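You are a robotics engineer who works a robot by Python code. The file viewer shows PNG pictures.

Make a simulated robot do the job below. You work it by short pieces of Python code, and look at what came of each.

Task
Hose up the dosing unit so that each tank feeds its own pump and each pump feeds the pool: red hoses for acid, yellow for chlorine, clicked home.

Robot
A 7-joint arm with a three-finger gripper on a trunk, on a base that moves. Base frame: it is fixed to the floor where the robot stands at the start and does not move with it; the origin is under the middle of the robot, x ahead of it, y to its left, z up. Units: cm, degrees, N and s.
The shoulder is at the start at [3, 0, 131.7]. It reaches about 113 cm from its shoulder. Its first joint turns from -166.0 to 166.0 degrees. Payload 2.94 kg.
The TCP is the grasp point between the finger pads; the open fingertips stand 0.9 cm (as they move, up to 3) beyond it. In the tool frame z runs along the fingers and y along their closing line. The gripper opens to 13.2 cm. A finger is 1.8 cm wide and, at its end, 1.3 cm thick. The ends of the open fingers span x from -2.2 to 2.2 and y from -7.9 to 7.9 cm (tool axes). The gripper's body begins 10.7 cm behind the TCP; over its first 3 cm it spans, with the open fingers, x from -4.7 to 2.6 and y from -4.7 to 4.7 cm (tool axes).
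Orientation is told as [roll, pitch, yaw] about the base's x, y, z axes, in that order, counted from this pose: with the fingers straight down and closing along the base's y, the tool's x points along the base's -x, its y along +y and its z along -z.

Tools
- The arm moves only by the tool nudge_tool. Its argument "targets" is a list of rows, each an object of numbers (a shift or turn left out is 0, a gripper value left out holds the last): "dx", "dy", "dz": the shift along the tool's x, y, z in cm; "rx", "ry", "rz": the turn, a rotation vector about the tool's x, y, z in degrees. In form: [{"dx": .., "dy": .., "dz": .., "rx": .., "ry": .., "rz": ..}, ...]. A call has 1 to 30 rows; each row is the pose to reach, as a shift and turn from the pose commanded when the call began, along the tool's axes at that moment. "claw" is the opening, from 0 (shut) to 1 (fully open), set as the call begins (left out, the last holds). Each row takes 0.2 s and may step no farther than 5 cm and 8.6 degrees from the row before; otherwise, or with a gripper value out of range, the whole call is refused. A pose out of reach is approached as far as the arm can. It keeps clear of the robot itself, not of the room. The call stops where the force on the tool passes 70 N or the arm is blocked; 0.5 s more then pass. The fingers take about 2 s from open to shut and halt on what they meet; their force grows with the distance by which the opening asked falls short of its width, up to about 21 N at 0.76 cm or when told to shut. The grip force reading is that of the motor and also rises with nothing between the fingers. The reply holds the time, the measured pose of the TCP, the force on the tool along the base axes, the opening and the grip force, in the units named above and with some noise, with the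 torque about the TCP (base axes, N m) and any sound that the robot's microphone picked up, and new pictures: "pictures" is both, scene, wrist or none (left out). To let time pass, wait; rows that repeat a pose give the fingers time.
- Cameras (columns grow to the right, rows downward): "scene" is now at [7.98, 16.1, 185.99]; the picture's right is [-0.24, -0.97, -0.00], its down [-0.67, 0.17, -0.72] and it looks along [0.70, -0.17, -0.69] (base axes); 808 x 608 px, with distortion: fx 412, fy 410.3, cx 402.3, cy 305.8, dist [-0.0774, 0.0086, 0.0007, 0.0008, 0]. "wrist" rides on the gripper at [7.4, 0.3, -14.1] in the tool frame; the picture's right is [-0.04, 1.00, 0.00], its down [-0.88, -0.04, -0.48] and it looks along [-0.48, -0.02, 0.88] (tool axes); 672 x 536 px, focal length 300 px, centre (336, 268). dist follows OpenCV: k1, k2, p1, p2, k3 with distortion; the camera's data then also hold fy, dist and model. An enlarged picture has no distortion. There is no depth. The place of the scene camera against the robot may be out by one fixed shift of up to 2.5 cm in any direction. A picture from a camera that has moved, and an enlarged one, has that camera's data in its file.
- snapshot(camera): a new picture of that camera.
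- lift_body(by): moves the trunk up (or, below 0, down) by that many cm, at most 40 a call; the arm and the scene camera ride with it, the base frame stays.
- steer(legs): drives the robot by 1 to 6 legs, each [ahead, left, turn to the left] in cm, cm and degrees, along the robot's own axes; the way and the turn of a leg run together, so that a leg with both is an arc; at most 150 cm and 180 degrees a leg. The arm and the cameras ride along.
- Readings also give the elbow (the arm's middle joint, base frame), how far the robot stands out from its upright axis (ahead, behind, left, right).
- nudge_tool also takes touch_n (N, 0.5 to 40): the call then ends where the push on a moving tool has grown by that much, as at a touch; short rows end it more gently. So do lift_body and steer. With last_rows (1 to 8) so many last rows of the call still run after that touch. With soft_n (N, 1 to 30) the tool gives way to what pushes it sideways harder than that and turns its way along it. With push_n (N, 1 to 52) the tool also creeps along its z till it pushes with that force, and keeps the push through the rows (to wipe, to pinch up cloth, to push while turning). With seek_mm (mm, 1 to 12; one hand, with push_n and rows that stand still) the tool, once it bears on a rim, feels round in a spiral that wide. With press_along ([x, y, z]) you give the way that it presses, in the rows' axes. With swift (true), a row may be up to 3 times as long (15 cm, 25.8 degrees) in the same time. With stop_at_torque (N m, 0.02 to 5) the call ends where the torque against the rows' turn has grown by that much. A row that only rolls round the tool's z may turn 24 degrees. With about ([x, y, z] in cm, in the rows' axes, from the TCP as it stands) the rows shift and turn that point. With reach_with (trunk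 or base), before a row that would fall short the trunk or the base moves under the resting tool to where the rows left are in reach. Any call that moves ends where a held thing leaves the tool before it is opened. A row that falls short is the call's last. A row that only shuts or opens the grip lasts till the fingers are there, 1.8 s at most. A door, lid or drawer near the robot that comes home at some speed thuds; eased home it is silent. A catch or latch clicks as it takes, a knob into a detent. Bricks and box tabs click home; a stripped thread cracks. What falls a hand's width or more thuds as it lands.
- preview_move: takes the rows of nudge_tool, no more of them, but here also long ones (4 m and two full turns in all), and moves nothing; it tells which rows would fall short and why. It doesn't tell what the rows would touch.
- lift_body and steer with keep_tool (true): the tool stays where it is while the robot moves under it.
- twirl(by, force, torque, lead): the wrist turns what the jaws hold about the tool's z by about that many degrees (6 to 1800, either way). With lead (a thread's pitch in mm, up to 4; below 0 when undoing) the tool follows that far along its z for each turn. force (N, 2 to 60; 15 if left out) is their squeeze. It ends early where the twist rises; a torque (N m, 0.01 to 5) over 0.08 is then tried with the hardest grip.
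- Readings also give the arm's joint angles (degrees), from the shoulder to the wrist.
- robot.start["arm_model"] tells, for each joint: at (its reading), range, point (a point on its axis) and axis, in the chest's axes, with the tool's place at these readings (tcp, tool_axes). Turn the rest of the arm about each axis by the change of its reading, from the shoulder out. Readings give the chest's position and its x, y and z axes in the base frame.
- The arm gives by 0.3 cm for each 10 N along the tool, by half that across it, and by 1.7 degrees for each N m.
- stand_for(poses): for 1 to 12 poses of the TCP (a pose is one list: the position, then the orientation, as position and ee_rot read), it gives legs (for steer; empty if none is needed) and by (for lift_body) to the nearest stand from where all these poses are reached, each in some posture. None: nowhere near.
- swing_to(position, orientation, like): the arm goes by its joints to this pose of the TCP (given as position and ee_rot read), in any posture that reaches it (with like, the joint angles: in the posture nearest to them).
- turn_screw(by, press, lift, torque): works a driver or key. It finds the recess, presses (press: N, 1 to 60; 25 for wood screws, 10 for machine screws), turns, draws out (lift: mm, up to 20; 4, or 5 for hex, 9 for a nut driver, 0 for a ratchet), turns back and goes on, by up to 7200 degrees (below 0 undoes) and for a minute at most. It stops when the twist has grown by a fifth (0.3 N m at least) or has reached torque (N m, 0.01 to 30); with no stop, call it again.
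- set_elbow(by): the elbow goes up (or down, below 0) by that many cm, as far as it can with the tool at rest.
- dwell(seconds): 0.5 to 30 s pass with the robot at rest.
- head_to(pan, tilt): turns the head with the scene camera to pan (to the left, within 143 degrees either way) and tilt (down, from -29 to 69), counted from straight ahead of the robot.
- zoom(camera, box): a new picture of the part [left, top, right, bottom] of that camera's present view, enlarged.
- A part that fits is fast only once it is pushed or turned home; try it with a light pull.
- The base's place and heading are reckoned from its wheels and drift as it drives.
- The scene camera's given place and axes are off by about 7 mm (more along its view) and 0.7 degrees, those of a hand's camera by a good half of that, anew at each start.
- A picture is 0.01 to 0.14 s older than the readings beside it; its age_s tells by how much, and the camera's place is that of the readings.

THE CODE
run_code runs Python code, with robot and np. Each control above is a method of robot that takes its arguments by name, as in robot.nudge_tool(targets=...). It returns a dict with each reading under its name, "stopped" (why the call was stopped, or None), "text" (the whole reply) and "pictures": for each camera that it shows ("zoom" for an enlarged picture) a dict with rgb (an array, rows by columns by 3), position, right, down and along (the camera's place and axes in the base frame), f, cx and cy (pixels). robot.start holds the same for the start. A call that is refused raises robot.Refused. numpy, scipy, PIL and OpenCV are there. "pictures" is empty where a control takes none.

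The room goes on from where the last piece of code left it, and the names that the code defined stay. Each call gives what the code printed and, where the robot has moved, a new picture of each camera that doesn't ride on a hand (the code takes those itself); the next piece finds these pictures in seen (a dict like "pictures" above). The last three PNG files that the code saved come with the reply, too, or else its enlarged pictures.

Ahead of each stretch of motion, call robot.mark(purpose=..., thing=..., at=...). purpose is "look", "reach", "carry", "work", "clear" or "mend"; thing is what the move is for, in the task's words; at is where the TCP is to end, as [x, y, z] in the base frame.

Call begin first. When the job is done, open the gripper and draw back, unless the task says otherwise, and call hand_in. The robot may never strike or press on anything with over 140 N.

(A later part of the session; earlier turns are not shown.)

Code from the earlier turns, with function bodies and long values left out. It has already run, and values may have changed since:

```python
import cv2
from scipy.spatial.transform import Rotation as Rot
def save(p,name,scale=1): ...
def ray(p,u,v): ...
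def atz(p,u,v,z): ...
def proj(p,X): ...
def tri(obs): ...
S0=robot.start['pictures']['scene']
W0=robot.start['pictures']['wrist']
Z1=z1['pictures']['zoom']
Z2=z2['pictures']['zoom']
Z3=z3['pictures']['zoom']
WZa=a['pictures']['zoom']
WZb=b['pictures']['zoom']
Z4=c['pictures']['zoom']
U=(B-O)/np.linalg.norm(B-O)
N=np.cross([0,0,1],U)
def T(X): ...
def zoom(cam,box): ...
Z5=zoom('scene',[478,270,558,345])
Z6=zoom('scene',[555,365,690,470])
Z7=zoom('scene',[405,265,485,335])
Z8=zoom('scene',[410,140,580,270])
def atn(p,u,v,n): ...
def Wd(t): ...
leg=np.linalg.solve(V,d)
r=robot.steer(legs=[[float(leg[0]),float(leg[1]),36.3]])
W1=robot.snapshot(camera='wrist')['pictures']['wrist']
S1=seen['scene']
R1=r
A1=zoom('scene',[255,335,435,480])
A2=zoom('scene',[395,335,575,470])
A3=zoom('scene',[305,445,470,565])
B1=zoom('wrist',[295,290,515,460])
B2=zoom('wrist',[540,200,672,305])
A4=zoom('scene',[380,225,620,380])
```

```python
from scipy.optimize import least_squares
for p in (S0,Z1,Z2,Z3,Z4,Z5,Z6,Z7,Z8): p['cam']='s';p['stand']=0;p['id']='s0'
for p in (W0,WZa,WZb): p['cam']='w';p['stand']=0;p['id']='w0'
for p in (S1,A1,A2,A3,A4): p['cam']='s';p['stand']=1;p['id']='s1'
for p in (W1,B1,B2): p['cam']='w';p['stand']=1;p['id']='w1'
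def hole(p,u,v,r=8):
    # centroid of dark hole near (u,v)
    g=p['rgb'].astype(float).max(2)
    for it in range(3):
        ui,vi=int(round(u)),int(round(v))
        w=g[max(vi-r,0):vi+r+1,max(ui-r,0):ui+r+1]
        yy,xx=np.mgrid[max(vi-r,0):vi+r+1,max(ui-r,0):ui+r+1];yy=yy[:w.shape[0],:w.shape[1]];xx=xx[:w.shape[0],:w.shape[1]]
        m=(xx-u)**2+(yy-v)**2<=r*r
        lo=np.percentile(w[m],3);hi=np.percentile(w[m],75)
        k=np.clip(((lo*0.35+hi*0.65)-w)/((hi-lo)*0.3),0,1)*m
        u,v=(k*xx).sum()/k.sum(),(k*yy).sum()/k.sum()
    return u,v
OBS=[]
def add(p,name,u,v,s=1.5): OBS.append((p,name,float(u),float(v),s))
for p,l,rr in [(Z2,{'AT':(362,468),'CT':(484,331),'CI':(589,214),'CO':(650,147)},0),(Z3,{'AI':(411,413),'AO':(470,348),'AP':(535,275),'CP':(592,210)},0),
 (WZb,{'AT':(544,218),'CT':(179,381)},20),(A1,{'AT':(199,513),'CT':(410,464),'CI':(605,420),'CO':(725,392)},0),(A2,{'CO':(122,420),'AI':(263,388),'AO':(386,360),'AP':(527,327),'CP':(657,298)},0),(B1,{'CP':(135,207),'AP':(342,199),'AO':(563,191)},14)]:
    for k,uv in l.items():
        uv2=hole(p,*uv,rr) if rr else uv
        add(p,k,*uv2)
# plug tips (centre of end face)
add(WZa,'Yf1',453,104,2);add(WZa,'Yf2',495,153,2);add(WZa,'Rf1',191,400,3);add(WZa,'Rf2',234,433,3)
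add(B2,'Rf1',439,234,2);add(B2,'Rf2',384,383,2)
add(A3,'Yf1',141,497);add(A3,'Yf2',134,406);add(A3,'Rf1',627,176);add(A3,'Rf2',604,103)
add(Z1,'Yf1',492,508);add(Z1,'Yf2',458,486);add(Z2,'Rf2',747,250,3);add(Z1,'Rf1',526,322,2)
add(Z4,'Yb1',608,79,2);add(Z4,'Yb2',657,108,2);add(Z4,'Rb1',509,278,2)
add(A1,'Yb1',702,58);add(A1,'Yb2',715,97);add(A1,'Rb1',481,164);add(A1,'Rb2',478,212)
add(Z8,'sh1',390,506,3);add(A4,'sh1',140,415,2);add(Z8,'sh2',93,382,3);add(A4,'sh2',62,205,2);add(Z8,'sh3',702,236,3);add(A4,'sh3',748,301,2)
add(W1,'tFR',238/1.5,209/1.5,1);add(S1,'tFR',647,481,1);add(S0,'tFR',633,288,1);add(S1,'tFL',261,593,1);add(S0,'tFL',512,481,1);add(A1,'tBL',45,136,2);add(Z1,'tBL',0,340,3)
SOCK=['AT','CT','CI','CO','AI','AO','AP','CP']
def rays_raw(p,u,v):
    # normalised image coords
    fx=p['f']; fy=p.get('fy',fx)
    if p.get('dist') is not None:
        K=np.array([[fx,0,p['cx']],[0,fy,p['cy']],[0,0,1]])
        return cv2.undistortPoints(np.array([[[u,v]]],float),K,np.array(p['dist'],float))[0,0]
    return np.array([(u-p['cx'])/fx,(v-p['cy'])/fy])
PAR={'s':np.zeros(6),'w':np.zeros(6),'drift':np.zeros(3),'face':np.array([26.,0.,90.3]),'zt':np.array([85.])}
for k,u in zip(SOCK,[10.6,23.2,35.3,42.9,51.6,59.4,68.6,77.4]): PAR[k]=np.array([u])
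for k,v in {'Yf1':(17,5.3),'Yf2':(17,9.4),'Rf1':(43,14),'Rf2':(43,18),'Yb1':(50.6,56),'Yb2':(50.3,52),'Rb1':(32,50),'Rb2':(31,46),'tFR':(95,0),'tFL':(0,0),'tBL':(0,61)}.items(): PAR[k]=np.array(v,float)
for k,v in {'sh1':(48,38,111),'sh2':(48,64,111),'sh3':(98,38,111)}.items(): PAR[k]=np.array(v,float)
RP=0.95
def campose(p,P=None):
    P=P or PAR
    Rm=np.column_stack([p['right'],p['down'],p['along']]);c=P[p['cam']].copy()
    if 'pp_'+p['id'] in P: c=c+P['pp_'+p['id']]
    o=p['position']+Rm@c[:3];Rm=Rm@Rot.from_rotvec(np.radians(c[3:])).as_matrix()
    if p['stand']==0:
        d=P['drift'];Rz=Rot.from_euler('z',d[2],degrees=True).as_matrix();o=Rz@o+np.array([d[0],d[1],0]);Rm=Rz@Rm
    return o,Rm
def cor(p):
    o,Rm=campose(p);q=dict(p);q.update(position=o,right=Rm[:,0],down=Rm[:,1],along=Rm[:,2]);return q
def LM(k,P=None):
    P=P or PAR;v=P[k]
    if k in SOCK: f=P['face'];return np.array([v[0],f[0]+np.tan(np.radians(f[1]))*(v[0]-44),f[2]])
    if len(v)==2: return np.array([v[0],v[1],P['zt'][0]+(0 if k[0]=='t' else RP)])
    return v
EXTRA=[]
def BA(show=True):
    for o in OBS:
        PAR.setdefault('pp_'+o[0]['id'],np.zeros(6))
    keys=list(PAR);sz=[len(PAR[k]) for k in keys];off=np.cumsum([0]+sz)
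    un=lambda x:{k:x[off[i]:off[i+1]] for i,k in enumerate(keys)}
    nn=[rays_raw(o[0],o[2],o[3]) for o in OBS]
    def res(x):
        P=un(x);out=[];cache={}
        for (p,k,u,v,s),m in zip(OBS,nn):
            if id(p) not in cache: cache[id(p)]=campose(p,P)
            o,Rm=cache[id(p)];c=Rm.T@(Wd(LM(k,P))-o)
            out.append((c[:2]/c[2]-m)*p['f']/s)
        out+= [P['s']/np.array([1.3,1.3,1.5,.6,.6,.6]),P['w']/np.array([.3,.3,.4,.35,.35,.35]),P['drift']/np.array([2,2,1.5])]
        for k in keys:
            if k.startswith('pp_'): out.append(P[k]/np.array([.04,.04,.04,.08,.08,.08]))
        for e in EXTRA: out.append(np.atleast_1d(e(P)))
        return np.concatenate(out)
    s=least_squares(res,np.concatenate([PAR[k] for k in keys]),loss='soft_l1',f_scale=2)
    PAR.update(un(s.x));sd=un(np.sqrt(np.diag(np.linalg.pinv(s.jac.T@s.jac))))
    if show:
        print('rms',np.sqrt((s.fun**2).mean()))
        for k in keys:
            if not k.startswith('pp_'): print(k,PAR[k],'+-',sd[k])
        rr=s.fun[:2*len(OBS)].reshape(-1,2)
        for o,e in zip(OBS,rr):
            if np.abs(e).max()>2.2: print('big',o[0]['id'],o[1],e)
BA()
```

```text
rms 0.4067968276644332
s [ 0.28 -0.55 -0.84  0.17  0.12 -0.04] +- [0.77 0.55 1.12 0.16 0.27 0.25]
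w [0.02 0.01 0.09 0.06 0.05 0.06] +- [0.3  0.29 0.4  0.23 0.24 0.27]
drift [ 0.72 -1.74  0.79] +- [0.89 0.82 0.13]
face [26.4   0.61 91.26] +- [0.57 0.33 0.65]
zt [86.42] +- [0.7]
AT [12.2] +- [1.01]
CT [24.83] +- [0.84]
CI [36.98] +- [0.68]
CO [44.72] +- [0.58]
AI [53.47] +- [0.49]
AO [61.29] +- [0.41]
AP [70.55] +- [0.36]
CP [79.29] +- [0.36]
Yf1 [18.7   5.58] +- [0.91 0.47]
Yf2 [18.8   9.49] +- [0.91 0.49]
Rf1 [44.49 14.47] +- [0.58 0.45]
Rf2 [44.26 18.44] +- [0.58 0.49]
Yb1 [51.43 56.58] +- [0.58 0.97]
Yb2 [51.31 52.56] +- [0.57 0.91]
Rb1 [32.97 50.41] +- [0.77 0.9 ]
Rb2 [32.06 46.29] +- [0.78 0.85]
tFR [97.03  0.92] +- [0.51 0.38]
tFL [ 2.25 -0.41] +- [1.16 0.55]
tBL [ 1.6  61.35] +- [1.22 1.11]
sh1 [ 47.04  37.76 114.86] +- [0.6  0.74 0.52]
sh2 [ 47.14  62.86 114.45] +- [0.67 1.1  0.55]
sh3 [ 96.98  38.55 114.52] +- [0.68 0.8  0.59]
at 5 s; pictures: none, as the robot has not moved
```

```python
from scipy.interpolate import PchipInterpolator
R0=np.diag([-1.,1,-1]);TB=np.column_stack([U,N,[0,0,1]])
cur=r
def pose(r=None):
    r=r or cur
    return T(r['position']),TB.T@Rot.from_euler('xyz',r['ee_rot'],degrees=True).as_matrix()@R0
def ori(az,tilt,lean=0):
    # az: plug direction in table frame (0=+u, 90=+n)
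    d=np.array([np.cos(np.radians(az)),np.sin(np.radians(az)),0]);Z=np.array([0,0,1.]);t=np.radians(tilt)
    z=np.sin(t)*d-np.cos(t)*Z;x=-np.cos(t)*d-np.sin(t)*Z
    return Rot.from_rotvec(d*np.radians(lean)).as_matrix()@np.column_stack([x,np.cross(z,x),z])
def row(p0,Rm0,p,Rm):
    d=Rm0.T@(np.array(p)-p0);w=Rot.from_matrix(Rm0.T@Rm).as_rotvec(degrees=True)
    return dict(zip(['dx','dy','dz','rx','ry','rz'],[round(float(a),3) for a in (*d,*w)]))
def plan(wps,v=4.4,w=7.8,acc=0.34):
    p0,Rm0=pose()
    Ps=[p0]+[np.array(a[0],float) for a in wps];Rs=[Rm0]+[a[1] for a in wps]
    q=[Rot.from_matrix(a).as_quat() for a in Rs]
    for i in range(1,len(q)):
        if q[i]@q[i-1]<0:q[i]=-q[i]
    s=[0]
    for i in range(1,len(Ps)):
        s.append(s[-1]+max(np.linalg.norm(Ps[i]-Ps[i-1])/v,np.degrees(Rot.from_matrix(Rs[i-1].T@Rs[i]).magnitude())/w,1e-3))
    ss=np.linspace(0,s[-1],600);P=PchipInterpolator(s,np.array(Ps))(ss);Q=Rot.from_quat(PchipInterpolator(s,np.array(q))(ss))
    L=np.r_[0,np.cumsum(np.maximum(np.linalg.norm(np.diff(P,axis=0),axis=1)/v,np.degrees((Q[:-1].inv()*Q[1:]).magnitude())/w)+1e-9)]
    for n in range(1,200):
        st=np.array([min(1,acc*(i+1),acc*(n-i)) for i in range(n)])
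        if st.sum()>=L[-1]:break
    c=np.cumsum(st)/st.sum()*L[-1];si=np.interp(c,L,ss)
    P=PchipInterpolator(s,np.array(Ps))(si);Q=Rot.from_quat(PchipInterpolator(s,np.array(q))(si)).as_matrix()
    return [row(p0,Rm0,a,b) for a,b in zip(P,Q)],P,Q
NP=[1]
def tag(p,cam):
    p['cam']=cam[0];p['stand']=1;p['id']=cam[0]+str(NP[0]);p['tp'],p['tR']=pose();return p
def snap(cam): return tag(robot.snapshot(camera=cam)['pictures'][cam],cam)
def zoom(cam,box): return tag(robot.zoom(camera=cam,box=[int(round(x)) for x in box])['pictures']['zoom'],cam)
def status(r):
    p,Rm=pose(r);d=-Rm[:,0]
    print('t',r['time'],'TCP',p,'az %.1f tilt %.1f'%(np.degrees(np.arctan2(d[1],d[0])),np.degrees(np.arcsin(d[2]))),'F',TB.T@np.array(r['contact_force']),'w',r['gripper_width'],'g',r['finger_force'],'stop',r['stopped'],'j',r['joint angles'])
    known=('time','position','ee_rot','contact_force','ft_torque','gripper_width','finger_force','joint angles','elbow','trunk travel','robot x','stands out','chest','head pan')
    for l in r['text'].split('\n'):
        if not l.startswith(known): print('  >>',l)
def go(wps,v=4.4,w=7.8,acc=0.34,**kw):
    global cur
    rows,P,Q=plan(wps,v,w,acc)
    cur=robot.nudge_tool(targets=rows,**kw);NP[0]+=1;status(cur);return cur
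def prev(wps):
    p0,Rm0=pose();print(robot.preview_move(targets=[row(p0,Rm0,*a) for a in wps])['text'])
def mark(purpose,thing,t): robot.mark(purpose=purpose,thing=thing,at=[round(float(x),1) for x in Wd(t)])
status(cur)
prev([((39,14.4,98),ori(3,13)),((40.3,14.4,89.5),ori(3,13)),((70,20,94),ori(90,13)),((23,6,89.5),ori(180,13)),((12,22,94),ori(90,13))])
prev([((38,30,115),ori(30,15)),((47,52.5,89.5),ori(0,17)),((28,46.5,89.5),ori(-5,13)),((25,45,165),ori(30,80))])
```

```text
t 4.8 TCP [ 79.01   6.01 106.14] az 90.3 tilt -0.1 F [-0.68  0.26 -0.1 ] w 13.19 g 0.1 stop None j [45.9, 13.8, 33.4, 99.8, 0.0, 32.8, -46.0]
every row is in reach
every row is in reach
at 5 s; pictures: scene
```

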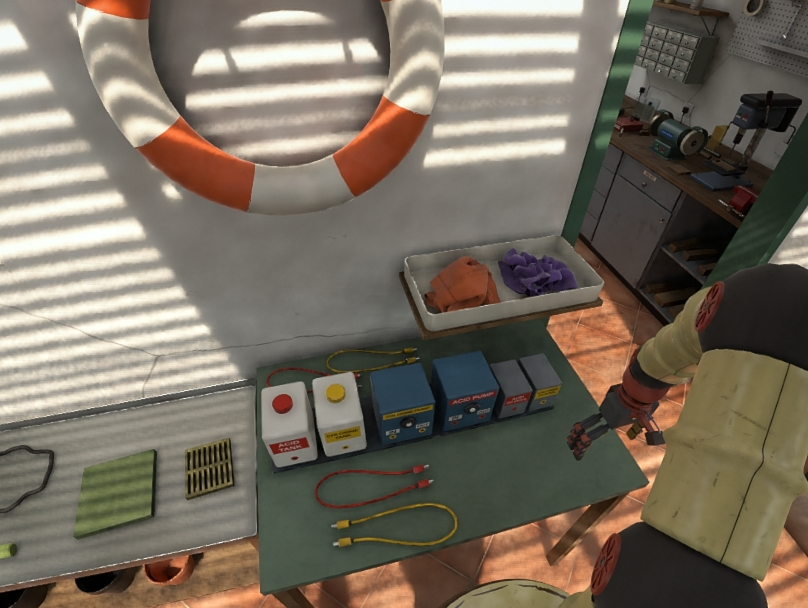

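```python
def plugdir(p,rear,tip,z=None):
    z=PAR['zt'][0]+RP if z is None else z
    a=T(atz(cor(p),*rear,z));b=T(atz(cor(p),*tip,z));d=b-a
    return a,b,np.degrees(np.arctan2(d[1],d[0])),np.linalg.norm(d)
a,b,az,L=plugdir(A3,(542,200),(627,176));print(a,b,az,L)
Rg=ori(az,13);G=b-(b-a)/L*3.6
pre=G-Rg[:,2]*9.5
mark('reach','front red hose, first plug',pre)
go([(pre,Rg)],claw=2.8/13.2)
W2=snap('wrist');save(W2,'w.png',1.5)
```

```text
[39.89 14.29 87.37] [44.42 14.45 87.37] 2.0501300960839064 4.534723310547906
t 8.7 TCP [38.64 14.09 96.76] az 2.2 tilt 13.0 F [ 0.01  1.36 -0.3 ] w 2.86 g 0.2 stop None j [-12.6, 2.8, 64.0, 88.5, -26.4, 29.5, 124.4]
  >> joints allow a turn about the tool's z of: [50.0, -310.0]
at 9 s; pictures: scene, w.png
```

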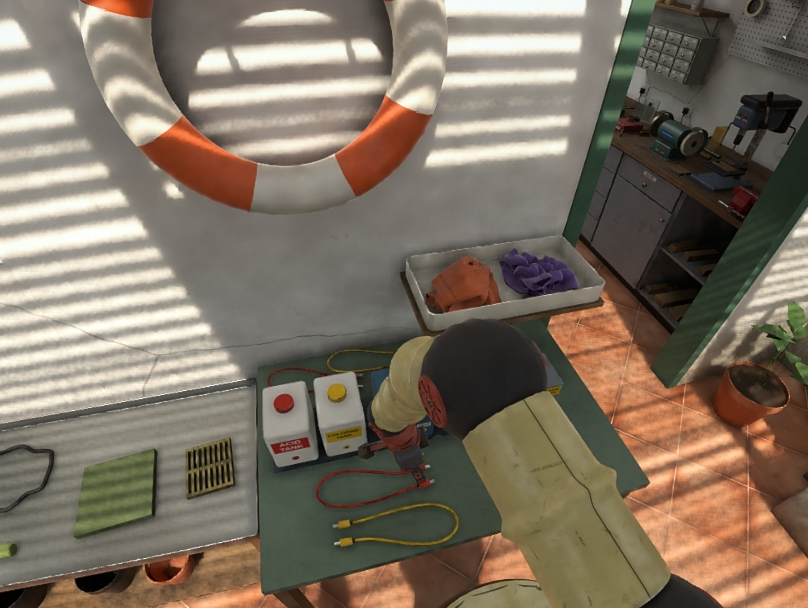

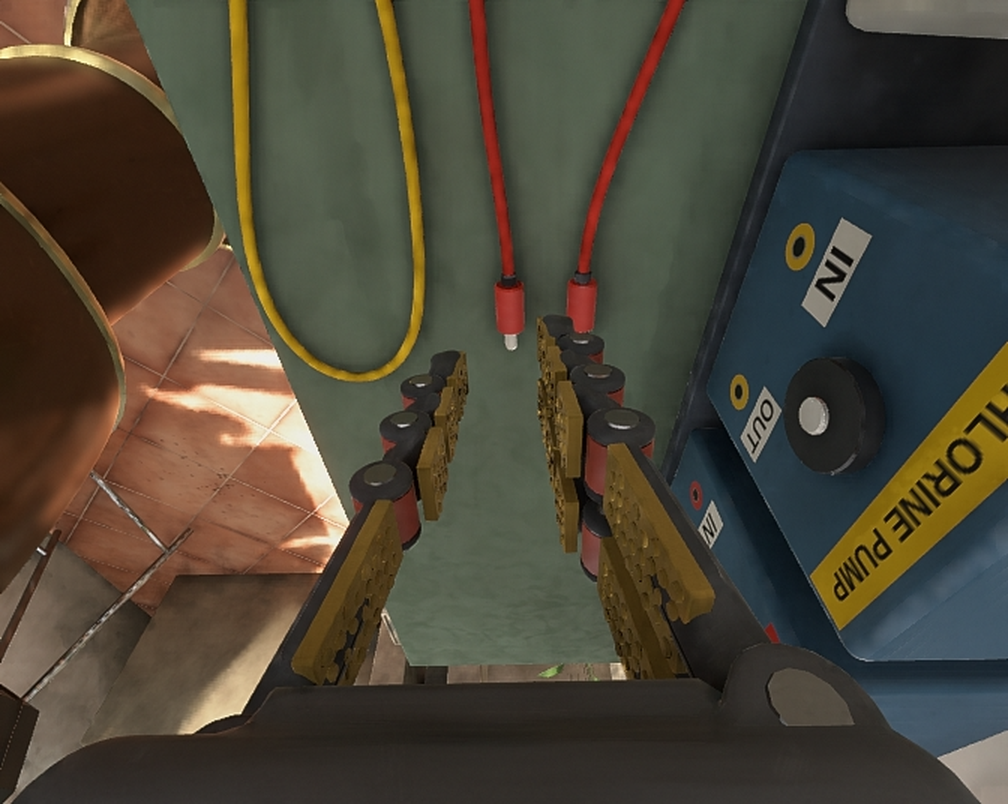

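```python
C1=zoom('wrist',[270,165,420,285]);C2=zoom('wrist',[420,130,672,350]);C3=zoom('scene',[375,435,455,500])
save(C1,'a.png',1.5);save(C2,'b.png');save(C3,'c.png')
def toolpic(p):
    # camera data in the tool frame
    q=cor(p);Rw=TB@p['tR'];o=Rw.T@(q['position']-Wd(p['tp']))
    q=dict(q);q.update(position=o,right=Rw.T@q['right'],down=Rw.T@q['down'],along=Rw.T@q['along']);return q
def atax(p,u,v,ax,val):
    o,d=ray(p,u,v);return o+d*(val-o[ax])/d[ax]
q=toolpic(C1);print(q['position'],np.round(q['right'],4).tolist(),np.round(q['along'],4).tolist())
```

```text
[  7.36   0.28 -14.11] [-0.0408, 0.9992, -0.0019] [-0.4741, -0.0176, 0.8803]
at 9 s; pictures: a.png, b.png, c.png
```

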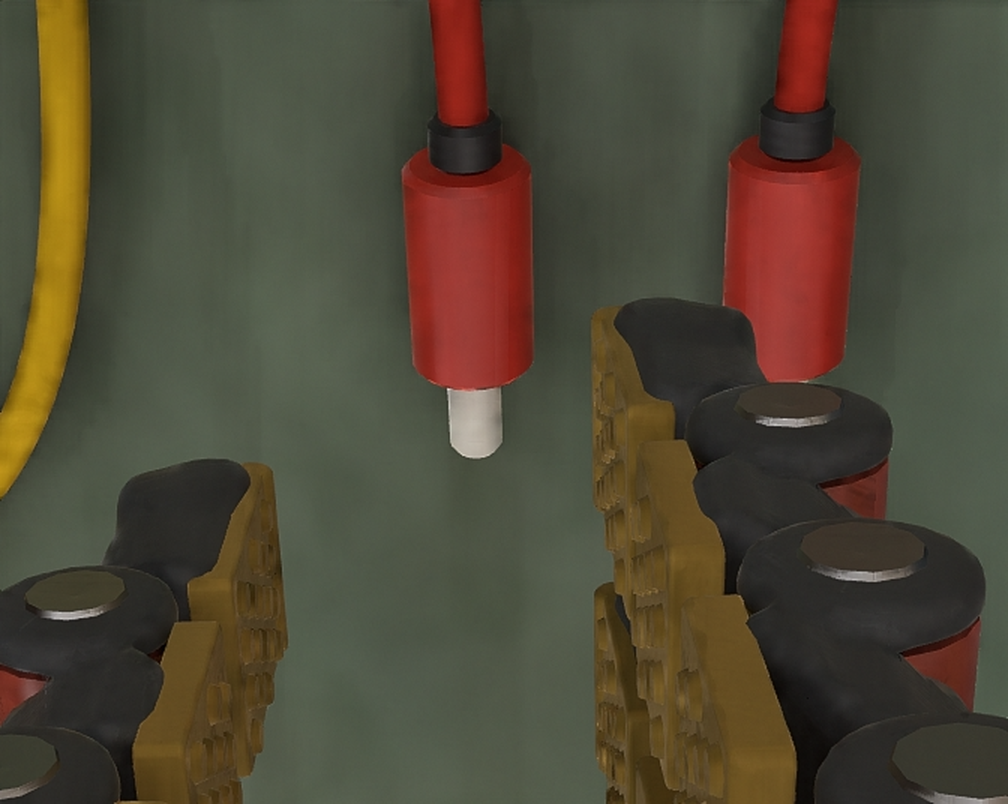

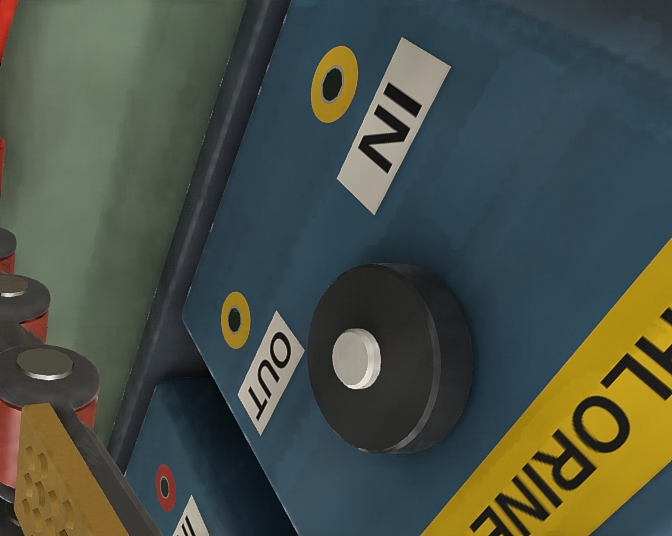

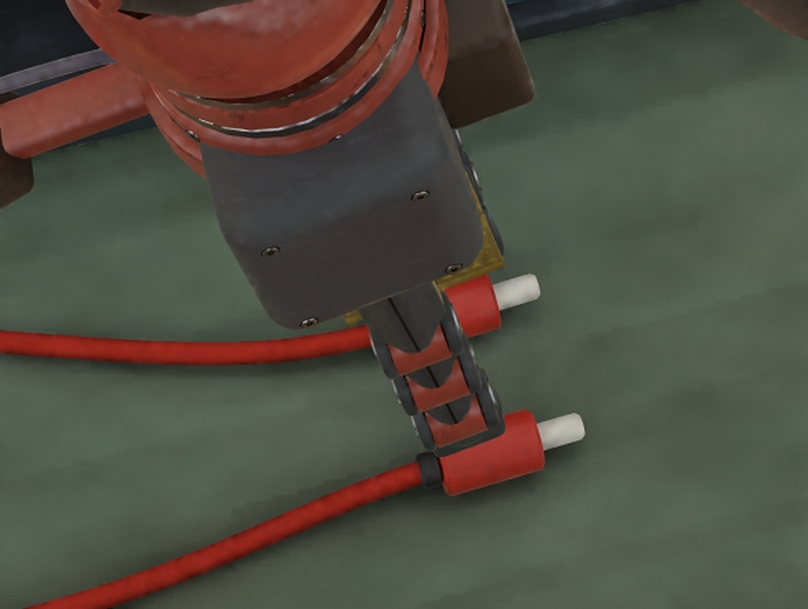

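```python
q=toolpic(C1)
for nm,uv,x in [('rear pad tip inner',(595,310),2.15),('rear tip outer',(745,308),2.15),('rear pad top',(628,405),2.15),('thumb pad tip',(272,465),0.87),('thumb outer',(122,480),0.87),('thumb far corner',(288,645),-0.87),('thumb pad top',(232,578),0.87),('front pad tip',(596,586),-0.43),('knuckle outer',(892,430),2.15),('knuckle pin',(790,402),2.3)]:
    print(nm,atax(q,uv[0]/1.5,uv[1]/1.5,0,x), atax(q,uv[0]/1.5,uv[1]/1.5,1,1.43*np.sign(uv[0]-450)))
W1['tp'],W1['tR']=pose(R1);q=toolpic(W1)
for nm,uv,x in [('rear',(696,330),2.15),('thumb',(315,379),0.87),('thumb far',(326,421),-.87),('front',(686,398),-0.43),('front far',(679,437),-2.15)]:
    print('open',nm,atax(q,uv[0]/1.5,uv[1]/1.5,0,x), atax(q,uv[0]/1.5,uv[1]/1.5,1,6.6*np.sign(uv[0]-450)))
add(C2,'CI',333,84);add(C2,'CO',234.5,320);add(C2,'AI',164.5,488)
add(C1,'Rf1',476/1.5,443/1.5,2.5)
BA()
```

```text
rear pad tip inner [2.15 1.36 2.15] [1.83 1.43 3.15]
rear tip outer [2.15 2.6  2.04] [ 4.78  1.43 -6.1 ]
rear pad top [ 2.15  1.45 -0.13] [ 2.24  1.43 -0.37]
thumb pad tip [ 0.87 -1.44  2.17] [ 0.91 -1.43  2.06]
thumb outer [ 0.87 -2.72  1.96] [ 3.66 -1.43 -4.94]
thumb far corner [-0.87 -1.44  2.15] [-0.84 -1.43  2.09]
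thumb pad top [ 0.87 -1.58 -0.12] [ 1.4  -1.43 -1.25]
front pad tip [-0.43  1.36  2.22] [-0.91  1.43  3.22]
knuckle outer [ 2.15  3.24 -0.83] [ 5.34  1.43 -8.96]
knuckle pin [ 2.3   2.56 -0.6 ] [ 4.81  1.43 -7.29]
open rear [2.15 6.62 0.45] [2.17 6.6  0.41]
open thumb [ 0.87 -6.59  0.51] [ 0.86 -6.6   0.54]
open thumb far [-0.87 -6.6   0.52] [-0.87 -6.6   0.52]
open front [-0.43  6.67  0.45] [-0.34  6.6   0.29]
open front far [-2.15  6.68  0.52] [-2.02  6.6   0.33]
rms 0.4515775955348742
s [-0.6  -0.66 -2.24  0.18 -0.02 -0.23] +- [0.48 0.44 0.88 0.16 0.25 0.23]
w [ 0.17  0.04  0.27  0.34 -0.08 -0.13] +- [0.22 0.27 0.38 0.19 0.19 0.25]
drift [-0.73 -1.02  0.85] +- [0.39 0.38 0.13]
face [26.87  0.91 90.26] +- [0.13 0.29 0.4 ]
zt [85.31] +- [0.41]
AT [10.65] +- [0.42]
CT [23.55] +- [0.32]
CI [35.96] +- [0.23]
CO [43.89] +- [0.18]
AI [52.83] +- [0.14]
AO [60.81] +- [0.12]
AP [70.26] +- [0.13]
CP [79.2] +- [0.18]
Yf1 [17.39  5.49] +- [0.39 0.3 ]
Yf2 [17.47  9.48] +- [0.38 0.28]
Rf1 [43.65 14.72] +- [0.19 0.18]
Rf2 [43.44 18.75] +- [0.19 0.16]
Yb1 [50.6  57.74] +- [0.23 0.29]
Yb2 [50.5  53.64] +- [0.22 0.26]
Rb1 [31.77 51.35] +- [0.29 0.28]
Rb2 [30.86 47.14] +- [0.3  0.28]
tFR [97.55  0.99] +- [0.35 0.32]
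tFL [ 0.61 -0.72] +- [0.56 0.43]
tBL [-0.32 62.36] +- [0.55 0.48]
sh1 [ 46.17  38.48 114.36] +- [0.27 0.29 0.49]
sh2 [ 46.18  64.15 113.92] +- [0.34 0.47 0.52]
sh3 [ 97.22  39.55 114.02] +- [0.57 0.42 0.56]
at 9 s; pictures: none, as the robot has not moved
```

```python
PAR['fing']=np.array([0.87,0.5,2.15])
FO=[(C1,(595,310),1.3,1,1.42,2),(C1,(272,465),0,1,-1.42,2),(C1,(288,645),0,-1,-1.42,2),(C1,(596,586),-1.3,1,1.42,2),
(W1,(696,330),1.3,1,6.6,1),(W1,(315,379),0,1,-6.6,1),(W1,(326,421),0,-1,-6.6,1),(W1,(686,398),-1.3,1,6.6,1),(W1,(679,437),-1.3,-1,6.6,1)]
def fingres(P):
    out=[]
    for p,uv,xc,sg,y,zi in FO:
        o,Rm=campose(p,P);X=Wd(p['tp'])+TB@p['tR']@np.array([xc+sg*P['fing'][0],y,P['fing'][zi]])
        c=Rm.T@(X-o);out.append((c[:2]/c[2]-rays_raw(p,uv[0]/1.5,uv[1]/1.5))*c[2]/0.06)
    return np.concatenate(out)
EXTRA[:]=[fingres]
BA()
q=cor(C1);z=PAR['zt'][0]+RP
pts={k:T(atz(q,uv[0]/1.5,uv[1]/1.5,z)) for k,uv in {'rl':(402,175),'rr':(532,171),'fl':(414,362),'fr':(534,358),'rearc':(466,160),'tip':(476,443),'collar':(464,122),'nl':(449,420),'nr':(502,418)}.items()}
for k in pts: print(k,pts[k])
```

```text
rms 0.4583559566660952
s [-0.62 -0.6  -2.37  0.19 -0.01 -0.22] +- [0.37 0.42 0.5  0.16 0.2  0.17]
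w [ 0.04  0.01  0.33  0.42 -0.01 -0.13] +- [0.06 0.19 0.33 0.18 0.15 0.14]
drift [-0.77 -0.96  0.86] +- [0.24 0.23 0.13]
face [26.87  0.9  90.09] +- [0.07 0.19 0.35]
zt [85.14] +- [0.35]
AT [10.61] +- [0.18]
CT [23.54] +- [0.16]
CI [35.97] +- [0.11]
CO [43.92] +- [0.11]
AI [52.89] +- [0.12]
AO [60.89] +- [0.1]
AP [70.36] +- [0.09]
CP [79.32] +- [0.09]
Yf1 [17.36  5.45] +- [0.16 0.14]
Yf2 [17.44  9.45] +- [0.16 0.14]
Rf1 [43.67 14.68] +- [0.11 0.05]
Rf2 [43.46 18.73] +- [0.12 0.07]
Yb1 [50.65 57.8 ] +- [0.2 0.2]
Yb2 [50.55 53.7 ] +- [0.19 0.18]
Rb1 [31.78 51.4 ] +- [0.2  0.17]
Rb2 [30.87 47.19] +- [0.2  0.19]
tFR [97.71  0.94] +- [0.18 0.14]
tFL [ 0.54 -0.78] +- [0.28 0.26]
tBL [-0.38 62.44] +- [0.32 0.31]
sh1 [ 46.21  38.51 114.26] +- [0.24 0.27 0.49]
sh2 [ 46.22  64.23 113.81] +- [0.3  0.39 0.51]
sh3 [ 97.39  39.57 113.91] +- [0.49 0.4  0.56]
fing [0.86 0.73 2.43] +- [0.03 0.38 0.41]
rl [39.73 13.74 86.09]
rr [39.69 15.32 86.09]
fl [42.37 13.86 86.09]
fr [42.32 15.43 86.09]
rearc [39.54 14.52 86.09]
tip [43.64 14.69 86.09]
collar [39.05 14.49 86.09]
nl [43.27 14.32 86.09]
nr [43.24 15.03 86.09]
at 9 s; pictures: none, as the robot has not moved
```

```python
RP=0.8
EXTRA[:]=[fingres,lambda P:(P['fing'][1]-0.65)/0.2]
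BA(False);print(PAR['zt'],PAR['face'],PAR['fing'])
a,b,az,L=plugdir(C1,(466/1.5,160/1.5),(476/1.5,443/1.5));print(a,b,az,L)
Rg=ori(az,7);G=b-(b-a)/L*3.5
pre=G-Rg[:,2]*3.0
mark('reach','front red hose, first plug',pre)
go([(pre,Rg)],v=2.5)
C4=zoom('wrist',[265,190,415,310]);save(C4,'a.png',1.5)
C5=zoom('wrist',[440,150,672,350]);save(C5,'b.png')
```

```text
[85.34] [26.87  0.92 90.15] [0.86 0.67 2.37]
[39.53 14.52 86.14] [43.63 14.69 86.14] 2.358951099454422 4.102717343435116
t 10.4 TCP [39.76 14.33 88.94] az 2.2 tilt 6.7 F [ 0.76  0.18 -0.3 ] w 2.86 g 0.0 stop None j [-7.5, 12.5, 65.6, 84.2, -20.7, 19.3, 115.3]
  >> joints allow a turn about the tool's z of: [60.0, -320.0]
at 10 s; pictures: scene, a.png, b.png
```

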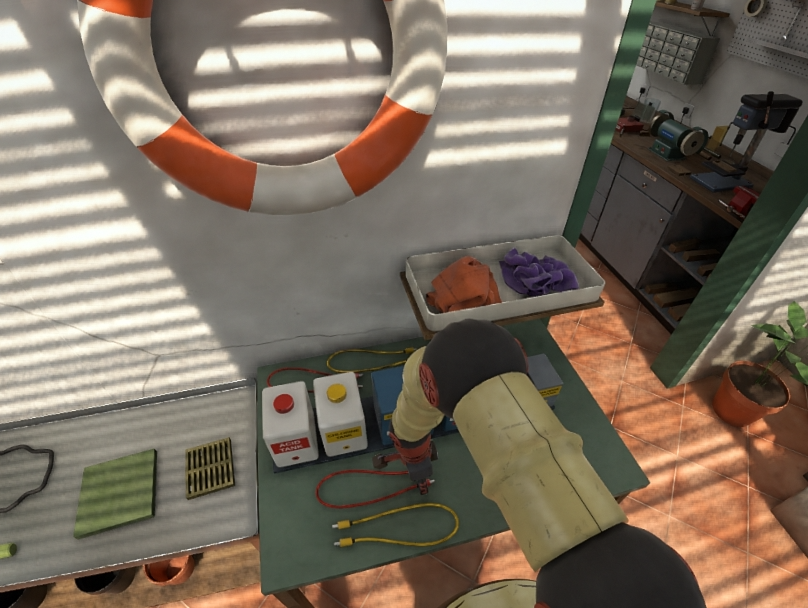

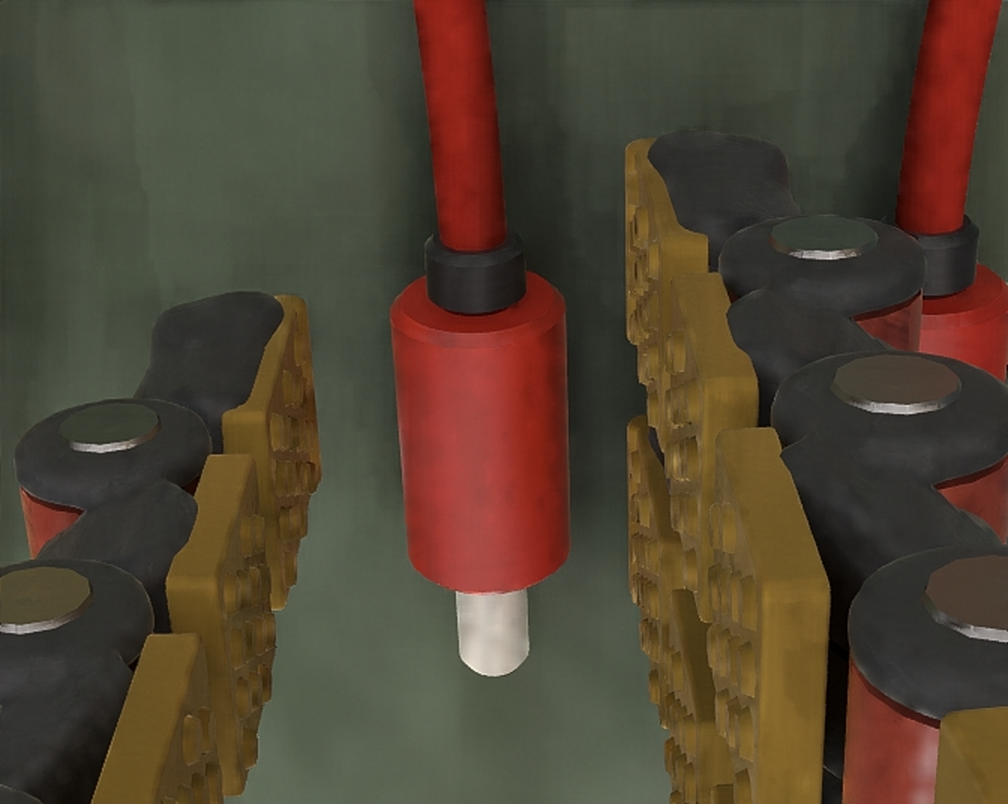

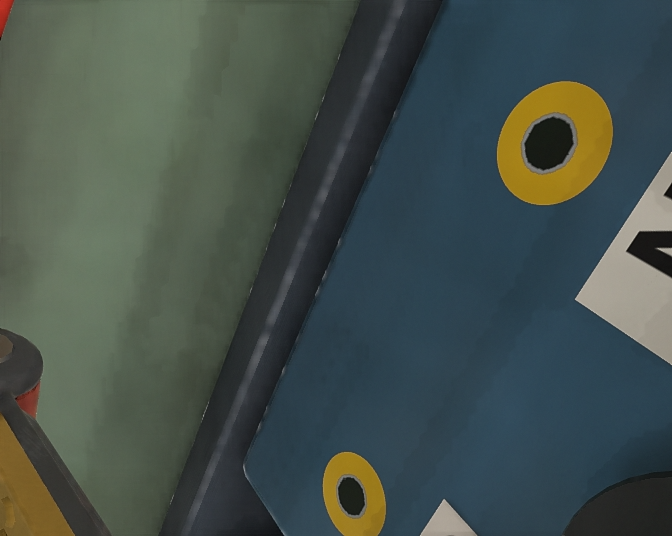

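```python
from scipy.ndimage import map_coordinates,gaussian_filter
from scipy.spatial import ConvexHull
add(C5,'CI',549.5,143);add(C5,'CO',351.5,495.5);add(C4,'Rf1',494/1.5,658/1.5,2.5)
BA(False);print(PAR['zt'],PAR['face'],PAR['w'],PAR['Rf1'])
DIM=dict(R=0.8,L=3.0,r=0.35,l=1.2)
ang=np.linspace(0,2*np.pi,48,endpoint=False)
def projv(q,X):
    X=X-q['position'];c=np.stack([X@q['right'],X@q['down'],X@q['along']],-1)
    return np.stack([q['cx']+q['f']*c[...,0]/c[...,2],q['cy']+q.get('fy',q['f'])*c[...,1]/c[...,2]],-1)
def tabpic(p):
    q=cor(p);q.update(position=T(q['position']),right=TB.T@q['right'],down=TB.T@q['down'],along=TB.T@q['along']);return q
def dvec(az,el): az,el=np.radians([az,el]);return np.array([np.cos(az)*np.cos(el),np.sin(az)*np.cos(el),np.sin(el)])
def hulls(q,x,D=None):
    # x: rear-face centre (table frame), az, el
    D=D or DIM;R_,L_,r_,l_=D['R'],D['L'],D['r'],D['l']
    d=dvec(x[3],x[4]);e1=np.cross(d,[0,0,1.]);e1/=np.linalg.norm(e1);e2=np.cross(d,e1);c=np.outer(np.cos(ang),e1)+np.outer(np.sin(ang),e2)
    out=[]
    for prof in ([(-0.5,0.36),(-0.42,0.44),(0,0.44)],[(0,R_-0.12),(0.12,R_),(L_-0.12,R_),(L_,R_-0.12)],[(L_,r_),(L_+l_-0.1,r_),(L_+l_,r_-0.1)]):
        P=projv(q,np.concatenate([x[:3]+d*s+c*r for s,r in prof]));h=ConvexHull(P);out.append((P[h.vertices],h.equations))
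    return out
def sd(h,P): return (P@h[1][:,:2].T+h[1][:,2]).max(1)
def edges(q,x,rad,D=None,thr=4,parts=(0,1,2)):
    H=hulls(q,x,D);im=gaussian_filter(q['rgb'].astype(float),(0.8,0.8,0));E=[]
    for i,h in enumerate(H):
        V=np.vstack([h[0],h[0][:1]]);s=np.r_[0,np.cumsum(np.linalg.norm(np.diff(V,axis=0),axis=1))];ss=np.arange(0,s[-1],3.)
        P=np.stack([np.interp(ss,s,V[:,0]),np.interp(ss,s,V[:,1])],1);n=h[1][(P@h[1][:,:2].T+h[1][:,2]).argmax(1),:2]
        ok=(P[:,0]>rad)&(P[:,1]>rad)&(P[:,0]<im.shape[1]-rad)&(P[:,1]<im.shape[0]-rad)&(i in parts)
        if i>0: ok&=sd(H[i-1],P)>4
        if i==0:
            ax=H[1][0].mean(0)-H[0][0].mean(0);ax/=np.linalg.norm(ax);ok&=(n@ax>-0.3)
        P,n=P[ok],n[ok];t=np.arange(-rad,rad+.01,.5)
        if len(P)==0: E.append(np.zeros((0,2)));continue
        S=P[:,None]+n[:,None]*t[None,:,None]
        v=np.stack([map_coordinates(im[...,c],[S[...,1],S[...,0]],order=1) for c in range(3)],-1)
        g=np.linalg.norm(np.gradient(v,0.5,axis=1),axis=2);gw=g*np.exp(-0.5*(t/rad/0.9)**2);j=gw.argmax(1);k=np.arange(len(P))
        good=(g[k,j]>thr)&(j>0)&(j<len(t)-1);E.append(S[k,j][good])
    return E
def fitplug(p,x0,sig=(2,2,0.05,20,0.5),rads=(14,8,4,3),name='a.png',free=False,parts=(0,1,2),sc=1.5):
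    ps=p if isinstance(p,list) else [p]
    qs=[tabpic(a) for a in ps];x0=np.array(x0,float);x=x0.copy();D=dict(DIM)
    for rad in rads:
        Es=[edges(q,x,rad,D,parts=parts) for q in qs]
        def res(y):
            DD=dict(zip(D,y[5:])) if free else D;out=[]
            for q,E in zip(qs,Es):
                H=hulls(q,y[:5],DD);r=np.concatenate([sd(h,e) for h,e in zip(H,E) if len(e)])
                out.append(np.sign(r)*np.sqrt(np.log1p((r/1.0)**2))/2)
            return np.concatenate(out+[(y[:5]-x0)/sig])
        s=least_squares(res,np.r_[x,list(D.values())] if free else x,x_scale=[.1,.1,.1,2,2]+[.05]*4*free);x=s.x[:5]
        if free: D=dict(zip(D,s.x[5:]))
    if free: print(D)
    if name:
        ims=[]
        for q,E in zip(qs,Es):
            im=cv2.resize(q['rgb'],None,fx=sc,fy=sc,interpolation=cv2.INTER_CUBIC)
            for h in hulls(q,x,D): cv2.polylines(im,[np.round(((h[0]+.5)*sc-.5)*16).astype(np.int32)],True,(0,255,255),1,cv2.LINE_AA,4)
            for e in np.concatenate(E): cv2.circle(im,tuple(int(round(a)) for a in (e+.5)*sc-.5),1,(255,0,255),-1)
            ims.append(im)
        save(ims[0],name)
    return x
x=fitplug(C4,[39.53,14.52,PAR['zt'][0]+RP,2.3,0],free=True,name=None);print(x)
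x=fitplug([C4,C1],x,sig=(2,2,2,20,0.5),free=True,name=None);print(x)
x=fitplug(C4,x,sig=(2,2,2,20,0.5));print(x)
p,Rm=pose();print(Rm.T@(x[:3]-p))
```

```text
[85.26] [26.88  0.93 90.07] [ 0.09  0.08  0.23  0.53 -0.08 -0.19] [43.64 14.65]
{'R': np.float64(0.7914187208363461), 'L': np.float64(2.8541180021496846), 'r': np.float64(0.3519197506149109), 'l': np.float64(1.3092944840397687)}
[39.46 14.48 86.05  2.26  0.39]
{'R': np.float64(0.80933938414847), 'L': np.float64(2.900684322758435), 'r': np.float64(0.35802484772751025), 'l': np.float64(1.3269601728766405)}
[39.7  14.49 85.64  2.31  0.94]
[39.59 14.48 85.81  2.27  0.97]
[0.52 0.17 3.09]
at 10 s; pictures: a.png
```

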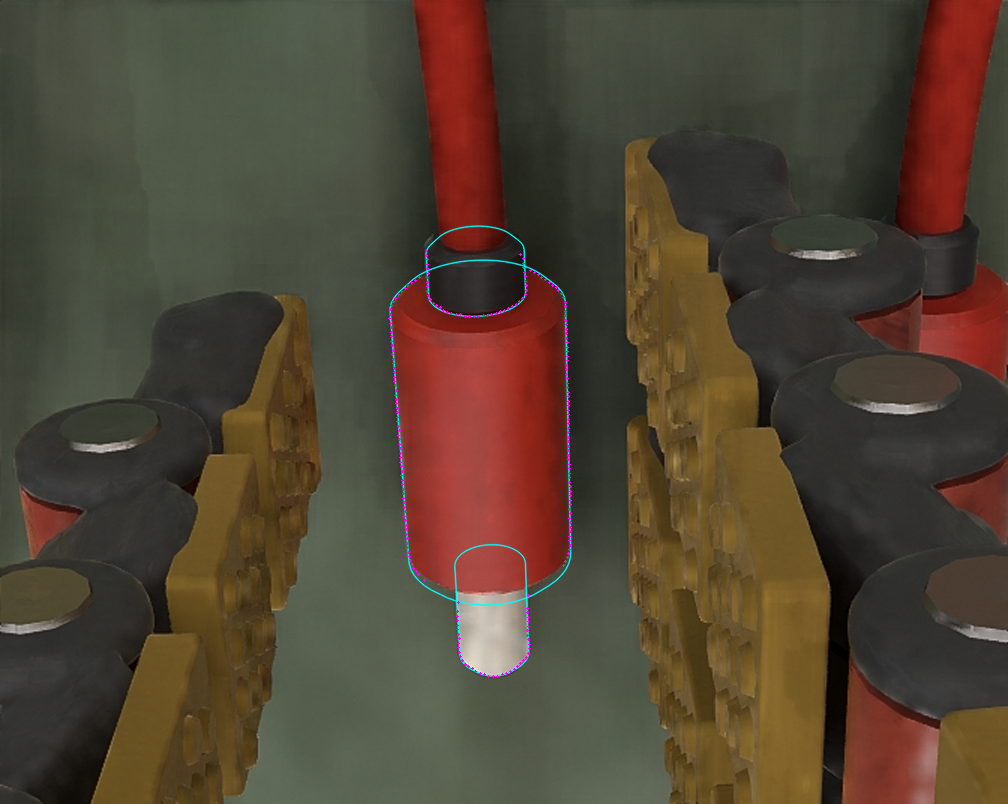

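```python
DIM.update(R=0.8,L=2.88,r=0.355,l=1.32)
x=fitplug(C4,np.r_[x[:4],0],sig=(2,2,2,20,0.3),name=None);print(x)
Rg=ori(x[3],7);G=x[:3]+dvec(x[3],0)*0.58
end=G-Rg[:,2]*1.45
mark('reach','front red hose, first plug',end)
go([(end+[-0.08,0,0.7],Rg),(end,Rg)],v=0.13,acc=1,touch_n=2.0)
C6=zoom('wrist',[265,190,415,310])
x=fitplug(C6,np.r_[x[:4],0],sig=(2,2,2,20,0.3));print(x)
p,Rm=pose();print(Rm.T@(x[:3]-p))
```

```text
[39.55 14.48 85.89  2.25  0.28]
t 12.8 TCP [40.03 14.68 88.27] az 2.2 tilt 7.3 F [0.82 0.26 2.  ] w 2.8 g 0.1 stop stopped in row 10: the force on the tool changed by as much as was asked; the commanded pose now lies on the row's line, as far along as the tool got j [-7.5, 13.8, 66.2, 82.5, -22.1, 19.5, 116.7]
  >> joints allow a turn about the tool's z of: [60.0, -330.0]
  >> stopped in row 10: the force on the tool changed by as much as was asked; the commanded pose now lies on the row's line, as far along as the tool got
[39.63 14.57 85.85  2.22  0.3 ]
[ 0.71 -0.09  2.35]
at 13 s; pictures: scene, a.png
```

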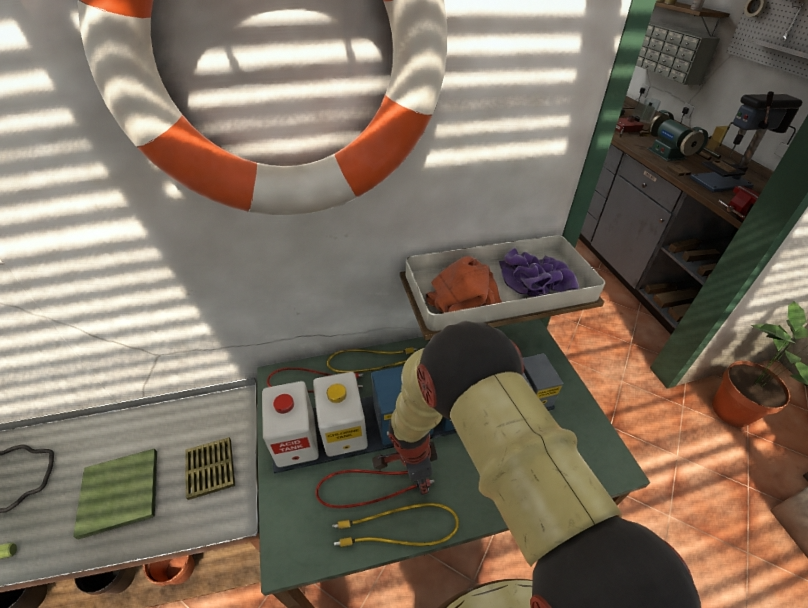

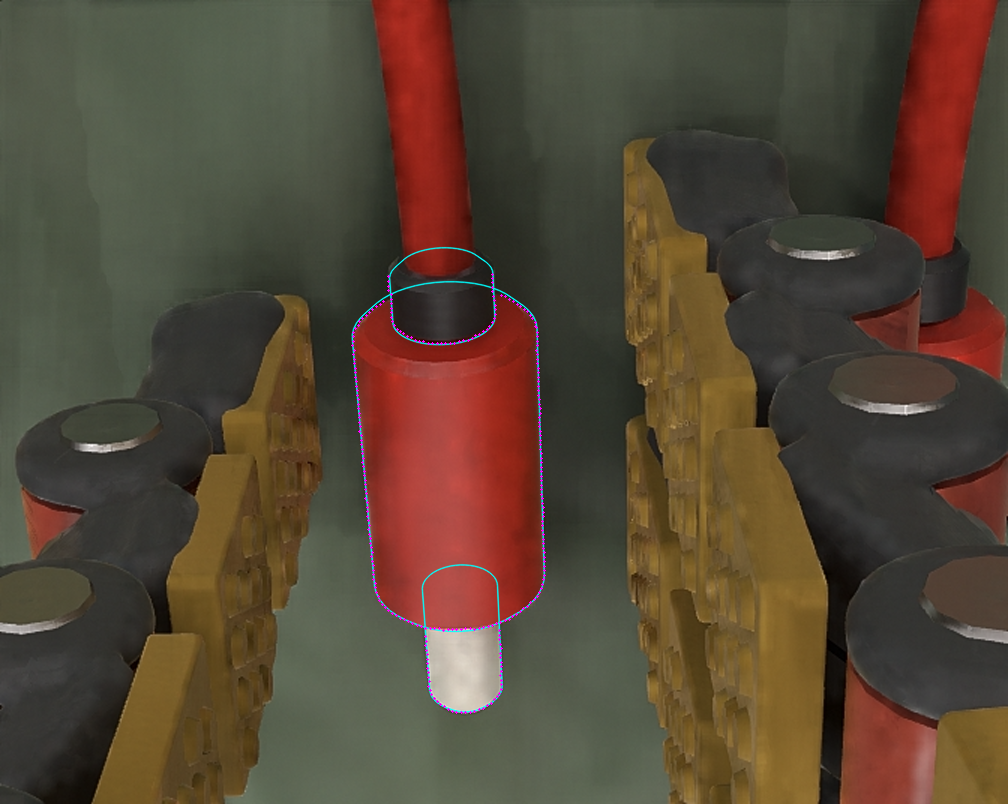

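```python
Rg=ori(x[3],3);G=x[:3]+dvec(x[3],0)*0.6
end=G-Rg[:,2]*2.3;end[2]=88.18
mark('reach','front red hose, first plug',end)
go([(end,Rg)],claw=0)
C7=zoom('wrist',[265,190,415,310])
x=fitplug(C7,np.r_[x[:4],0],sig=(2,2,2,20,2));print(x)
p,Rm=pose();print(Rm.T@(x[:3]-p))
```

```text
t 13.8 TCP [39.93 14.39 88.05] az 2.6 tilt 2.8 F [ 0.58 -0.06  0.1 ] w 1.57 g 20.5 stop None j [-4.8, 15.5, 62.8, 85.9, -10.4, 15.7, 102.6]
  >> joints allow a turn about the tool's z of: [70.0, -310.0]
[39.78 14.45 85.78  2.3   1.08]
[0.26 0.06 2.26]
at 14 s; pictures: scene, a.png
```

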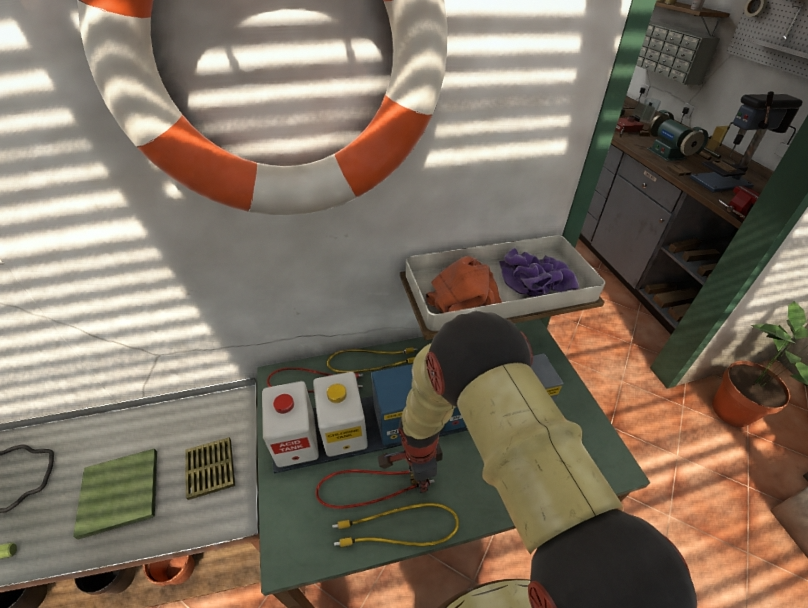

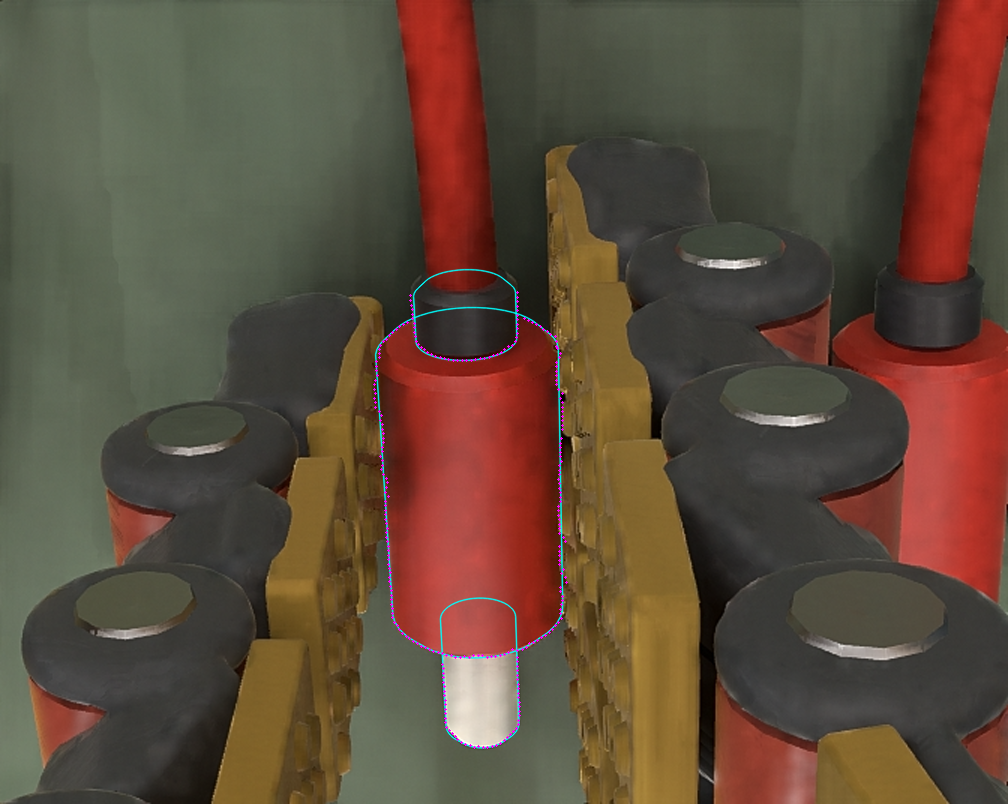

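```python
CMD=list(pose())
def plan(wps,v=4.4,w=7.8,acc=0.34):
    p0,Rm0=CMD
    Ps=[p0]+[np.array(a[0],float) for a in wps];Rs=[Rm0]+[a[1] for a in wps]
    q=[Rot.from_matrix(a).as_quat() for a in Rs]
    for i in range(1,len(q)):
        if q[i]@q[i-1]<0:q[i]=-q[i]
    s=[0]
    for i in range(1,len(Ps)):
        s.append(s[-1]+max(np.linalg.norm(Ps[i]-Ps[i-1])/v,np.degrees(Rot.from_matrix(Rs[i-1].T@Rs[i]).magnitude())/w,1e-3))
    fp=PchipInterpolator(s,np.array(Ps));fq=PchipInterpolator(s,np.array(q))
    ss=np.linspace(0,s[-1],600);P=fp(ss);Q=Rot.from_quat(fq(ss))
    L=np.r_[0,np.cumsum(np.maximum(np.linalg.norm(np.diff(P,axis=0),axis=1)/v,np.degrees((Q[:-1].inv()*Q[1:]).magnitude())/w)+1e-9)]
    for n in range(1,200):
        st=np.array([min(1,acc*(i+1),acc*(n-i)) for i in range(n)])
        if st.sum()>=L[-1]:break
    si=np.interp(np.cumsum(st)/st.sum()*L[-1],L,ss);P=fp(si);Q=Rot.from_quat(fq(si)).as_matrix()
    return [row(p0,Rm0,a,b) for a,b in zip(P,Q)],P,Q
def go(wps,v=4.4,w=7.8,acc=0.34,hold=0,**kw):
    global cur
    rows,P,Q=plan(wps,v,w,acc);rows=rows+[rows[-1]]*hold
    cur=robot.nudge_tool(targets=rows,**kw);NP[0]+=1;status(cur)
    p,Rm=pose();F=TB.T@np.array(cur['contact_force'])
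    if np.linalg.norm(F)>2: p=p-Rm@(np.array([.015,.015,.03])*(Rm.T@F))
    k=1.0 if (cur['stopped'] or 'push_n' in kw or 'soft_n' in kw) else 0.35
    CMD[0]=P[-1]+k*(p-P[-1]);CMD[1]=Q[-1]@Rot.from_rotvec(k*Rot.from_matrix(Q[-1].T@Rm).as_rotvec()).as_matrix()
    return cur
HAND={}
def sethand(x):
    p,Rm=pose();HAND['p']=Rm.T@(x[:3]-p);HAND['d']=Rm.T@dvec(x[3],x[4]);d=HAND['d']
    print('in hand',HAND['p'],'yaw %.1f pitch %.1f'%(np.degrees(np.arctan2(d[1],-d[0])),np.degrees(np.arcsin(d[2]))))
def handx():
    p,Rm=pose();d=Rm@HAND['d'];return np.r_[p+Rm@HAND['p'],np.degrees(np.arctan2(d[1],d[0])),np.degrees(np.arcsin(d[2]))]
def fn(): return dvec(90+PAR['face'][1],0)
def atsock(S,gap,lean=0):
    S=LM(S) if isinstance(S,str) else S
    D=fn();Rn=ori(90+PAR['face'][1],3,lean);d=Rn@HAND['d'];ax=np.cross(d,D)
    Rn=Rot.from_rotvec(ax/np.linalg.norm(ax)*np.arcsin(np.linalg.norm(ax))).as_matrix()@Rn
    return S-D*(gap+DIM['L']+DIM['l'])-Rn@HAND['p'],Rn
sethand(np.r_[x[:4],0.4])
e=atsock('AP',1.3)
mark('carry','front red hose to ACID TO POOL',e[0])
go([((42,14,91),ori(3,3)),((60,14.5,92.5),ori(45,3)),e],v=3.2,w=7)
W=snap('wrist');save(W,'w.png',1.5)
C8=zoom('wrist',[265,215,415,335])
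x=fitplug(C8,handx(),sig=(1,1,1,20,3));print(x);sethand(x)
```

```text
in hand [0.26 0.06 2.26] yaw -0.3 pitch 2.4
t 18.4 TCP [70.78 21.88 92.4 ] az 91.0 tilt 2.3 F [-0.1 -0.3 -0.4] w 1.57 g 20.5 stop None j [29.3, 28.9, 44.7, 77.0, 2.5, 27.0, -32.1]
  >> joints allow a turn about the tool's z of: [200.0, -140.0]
[70.79 21.73 90.21 90.36  0.33]
in hand [ 0.23 -0.01  2.18] yaw -0.6 pitch 2.0
at 18 s; pictures: scene, w.png, a.png
```

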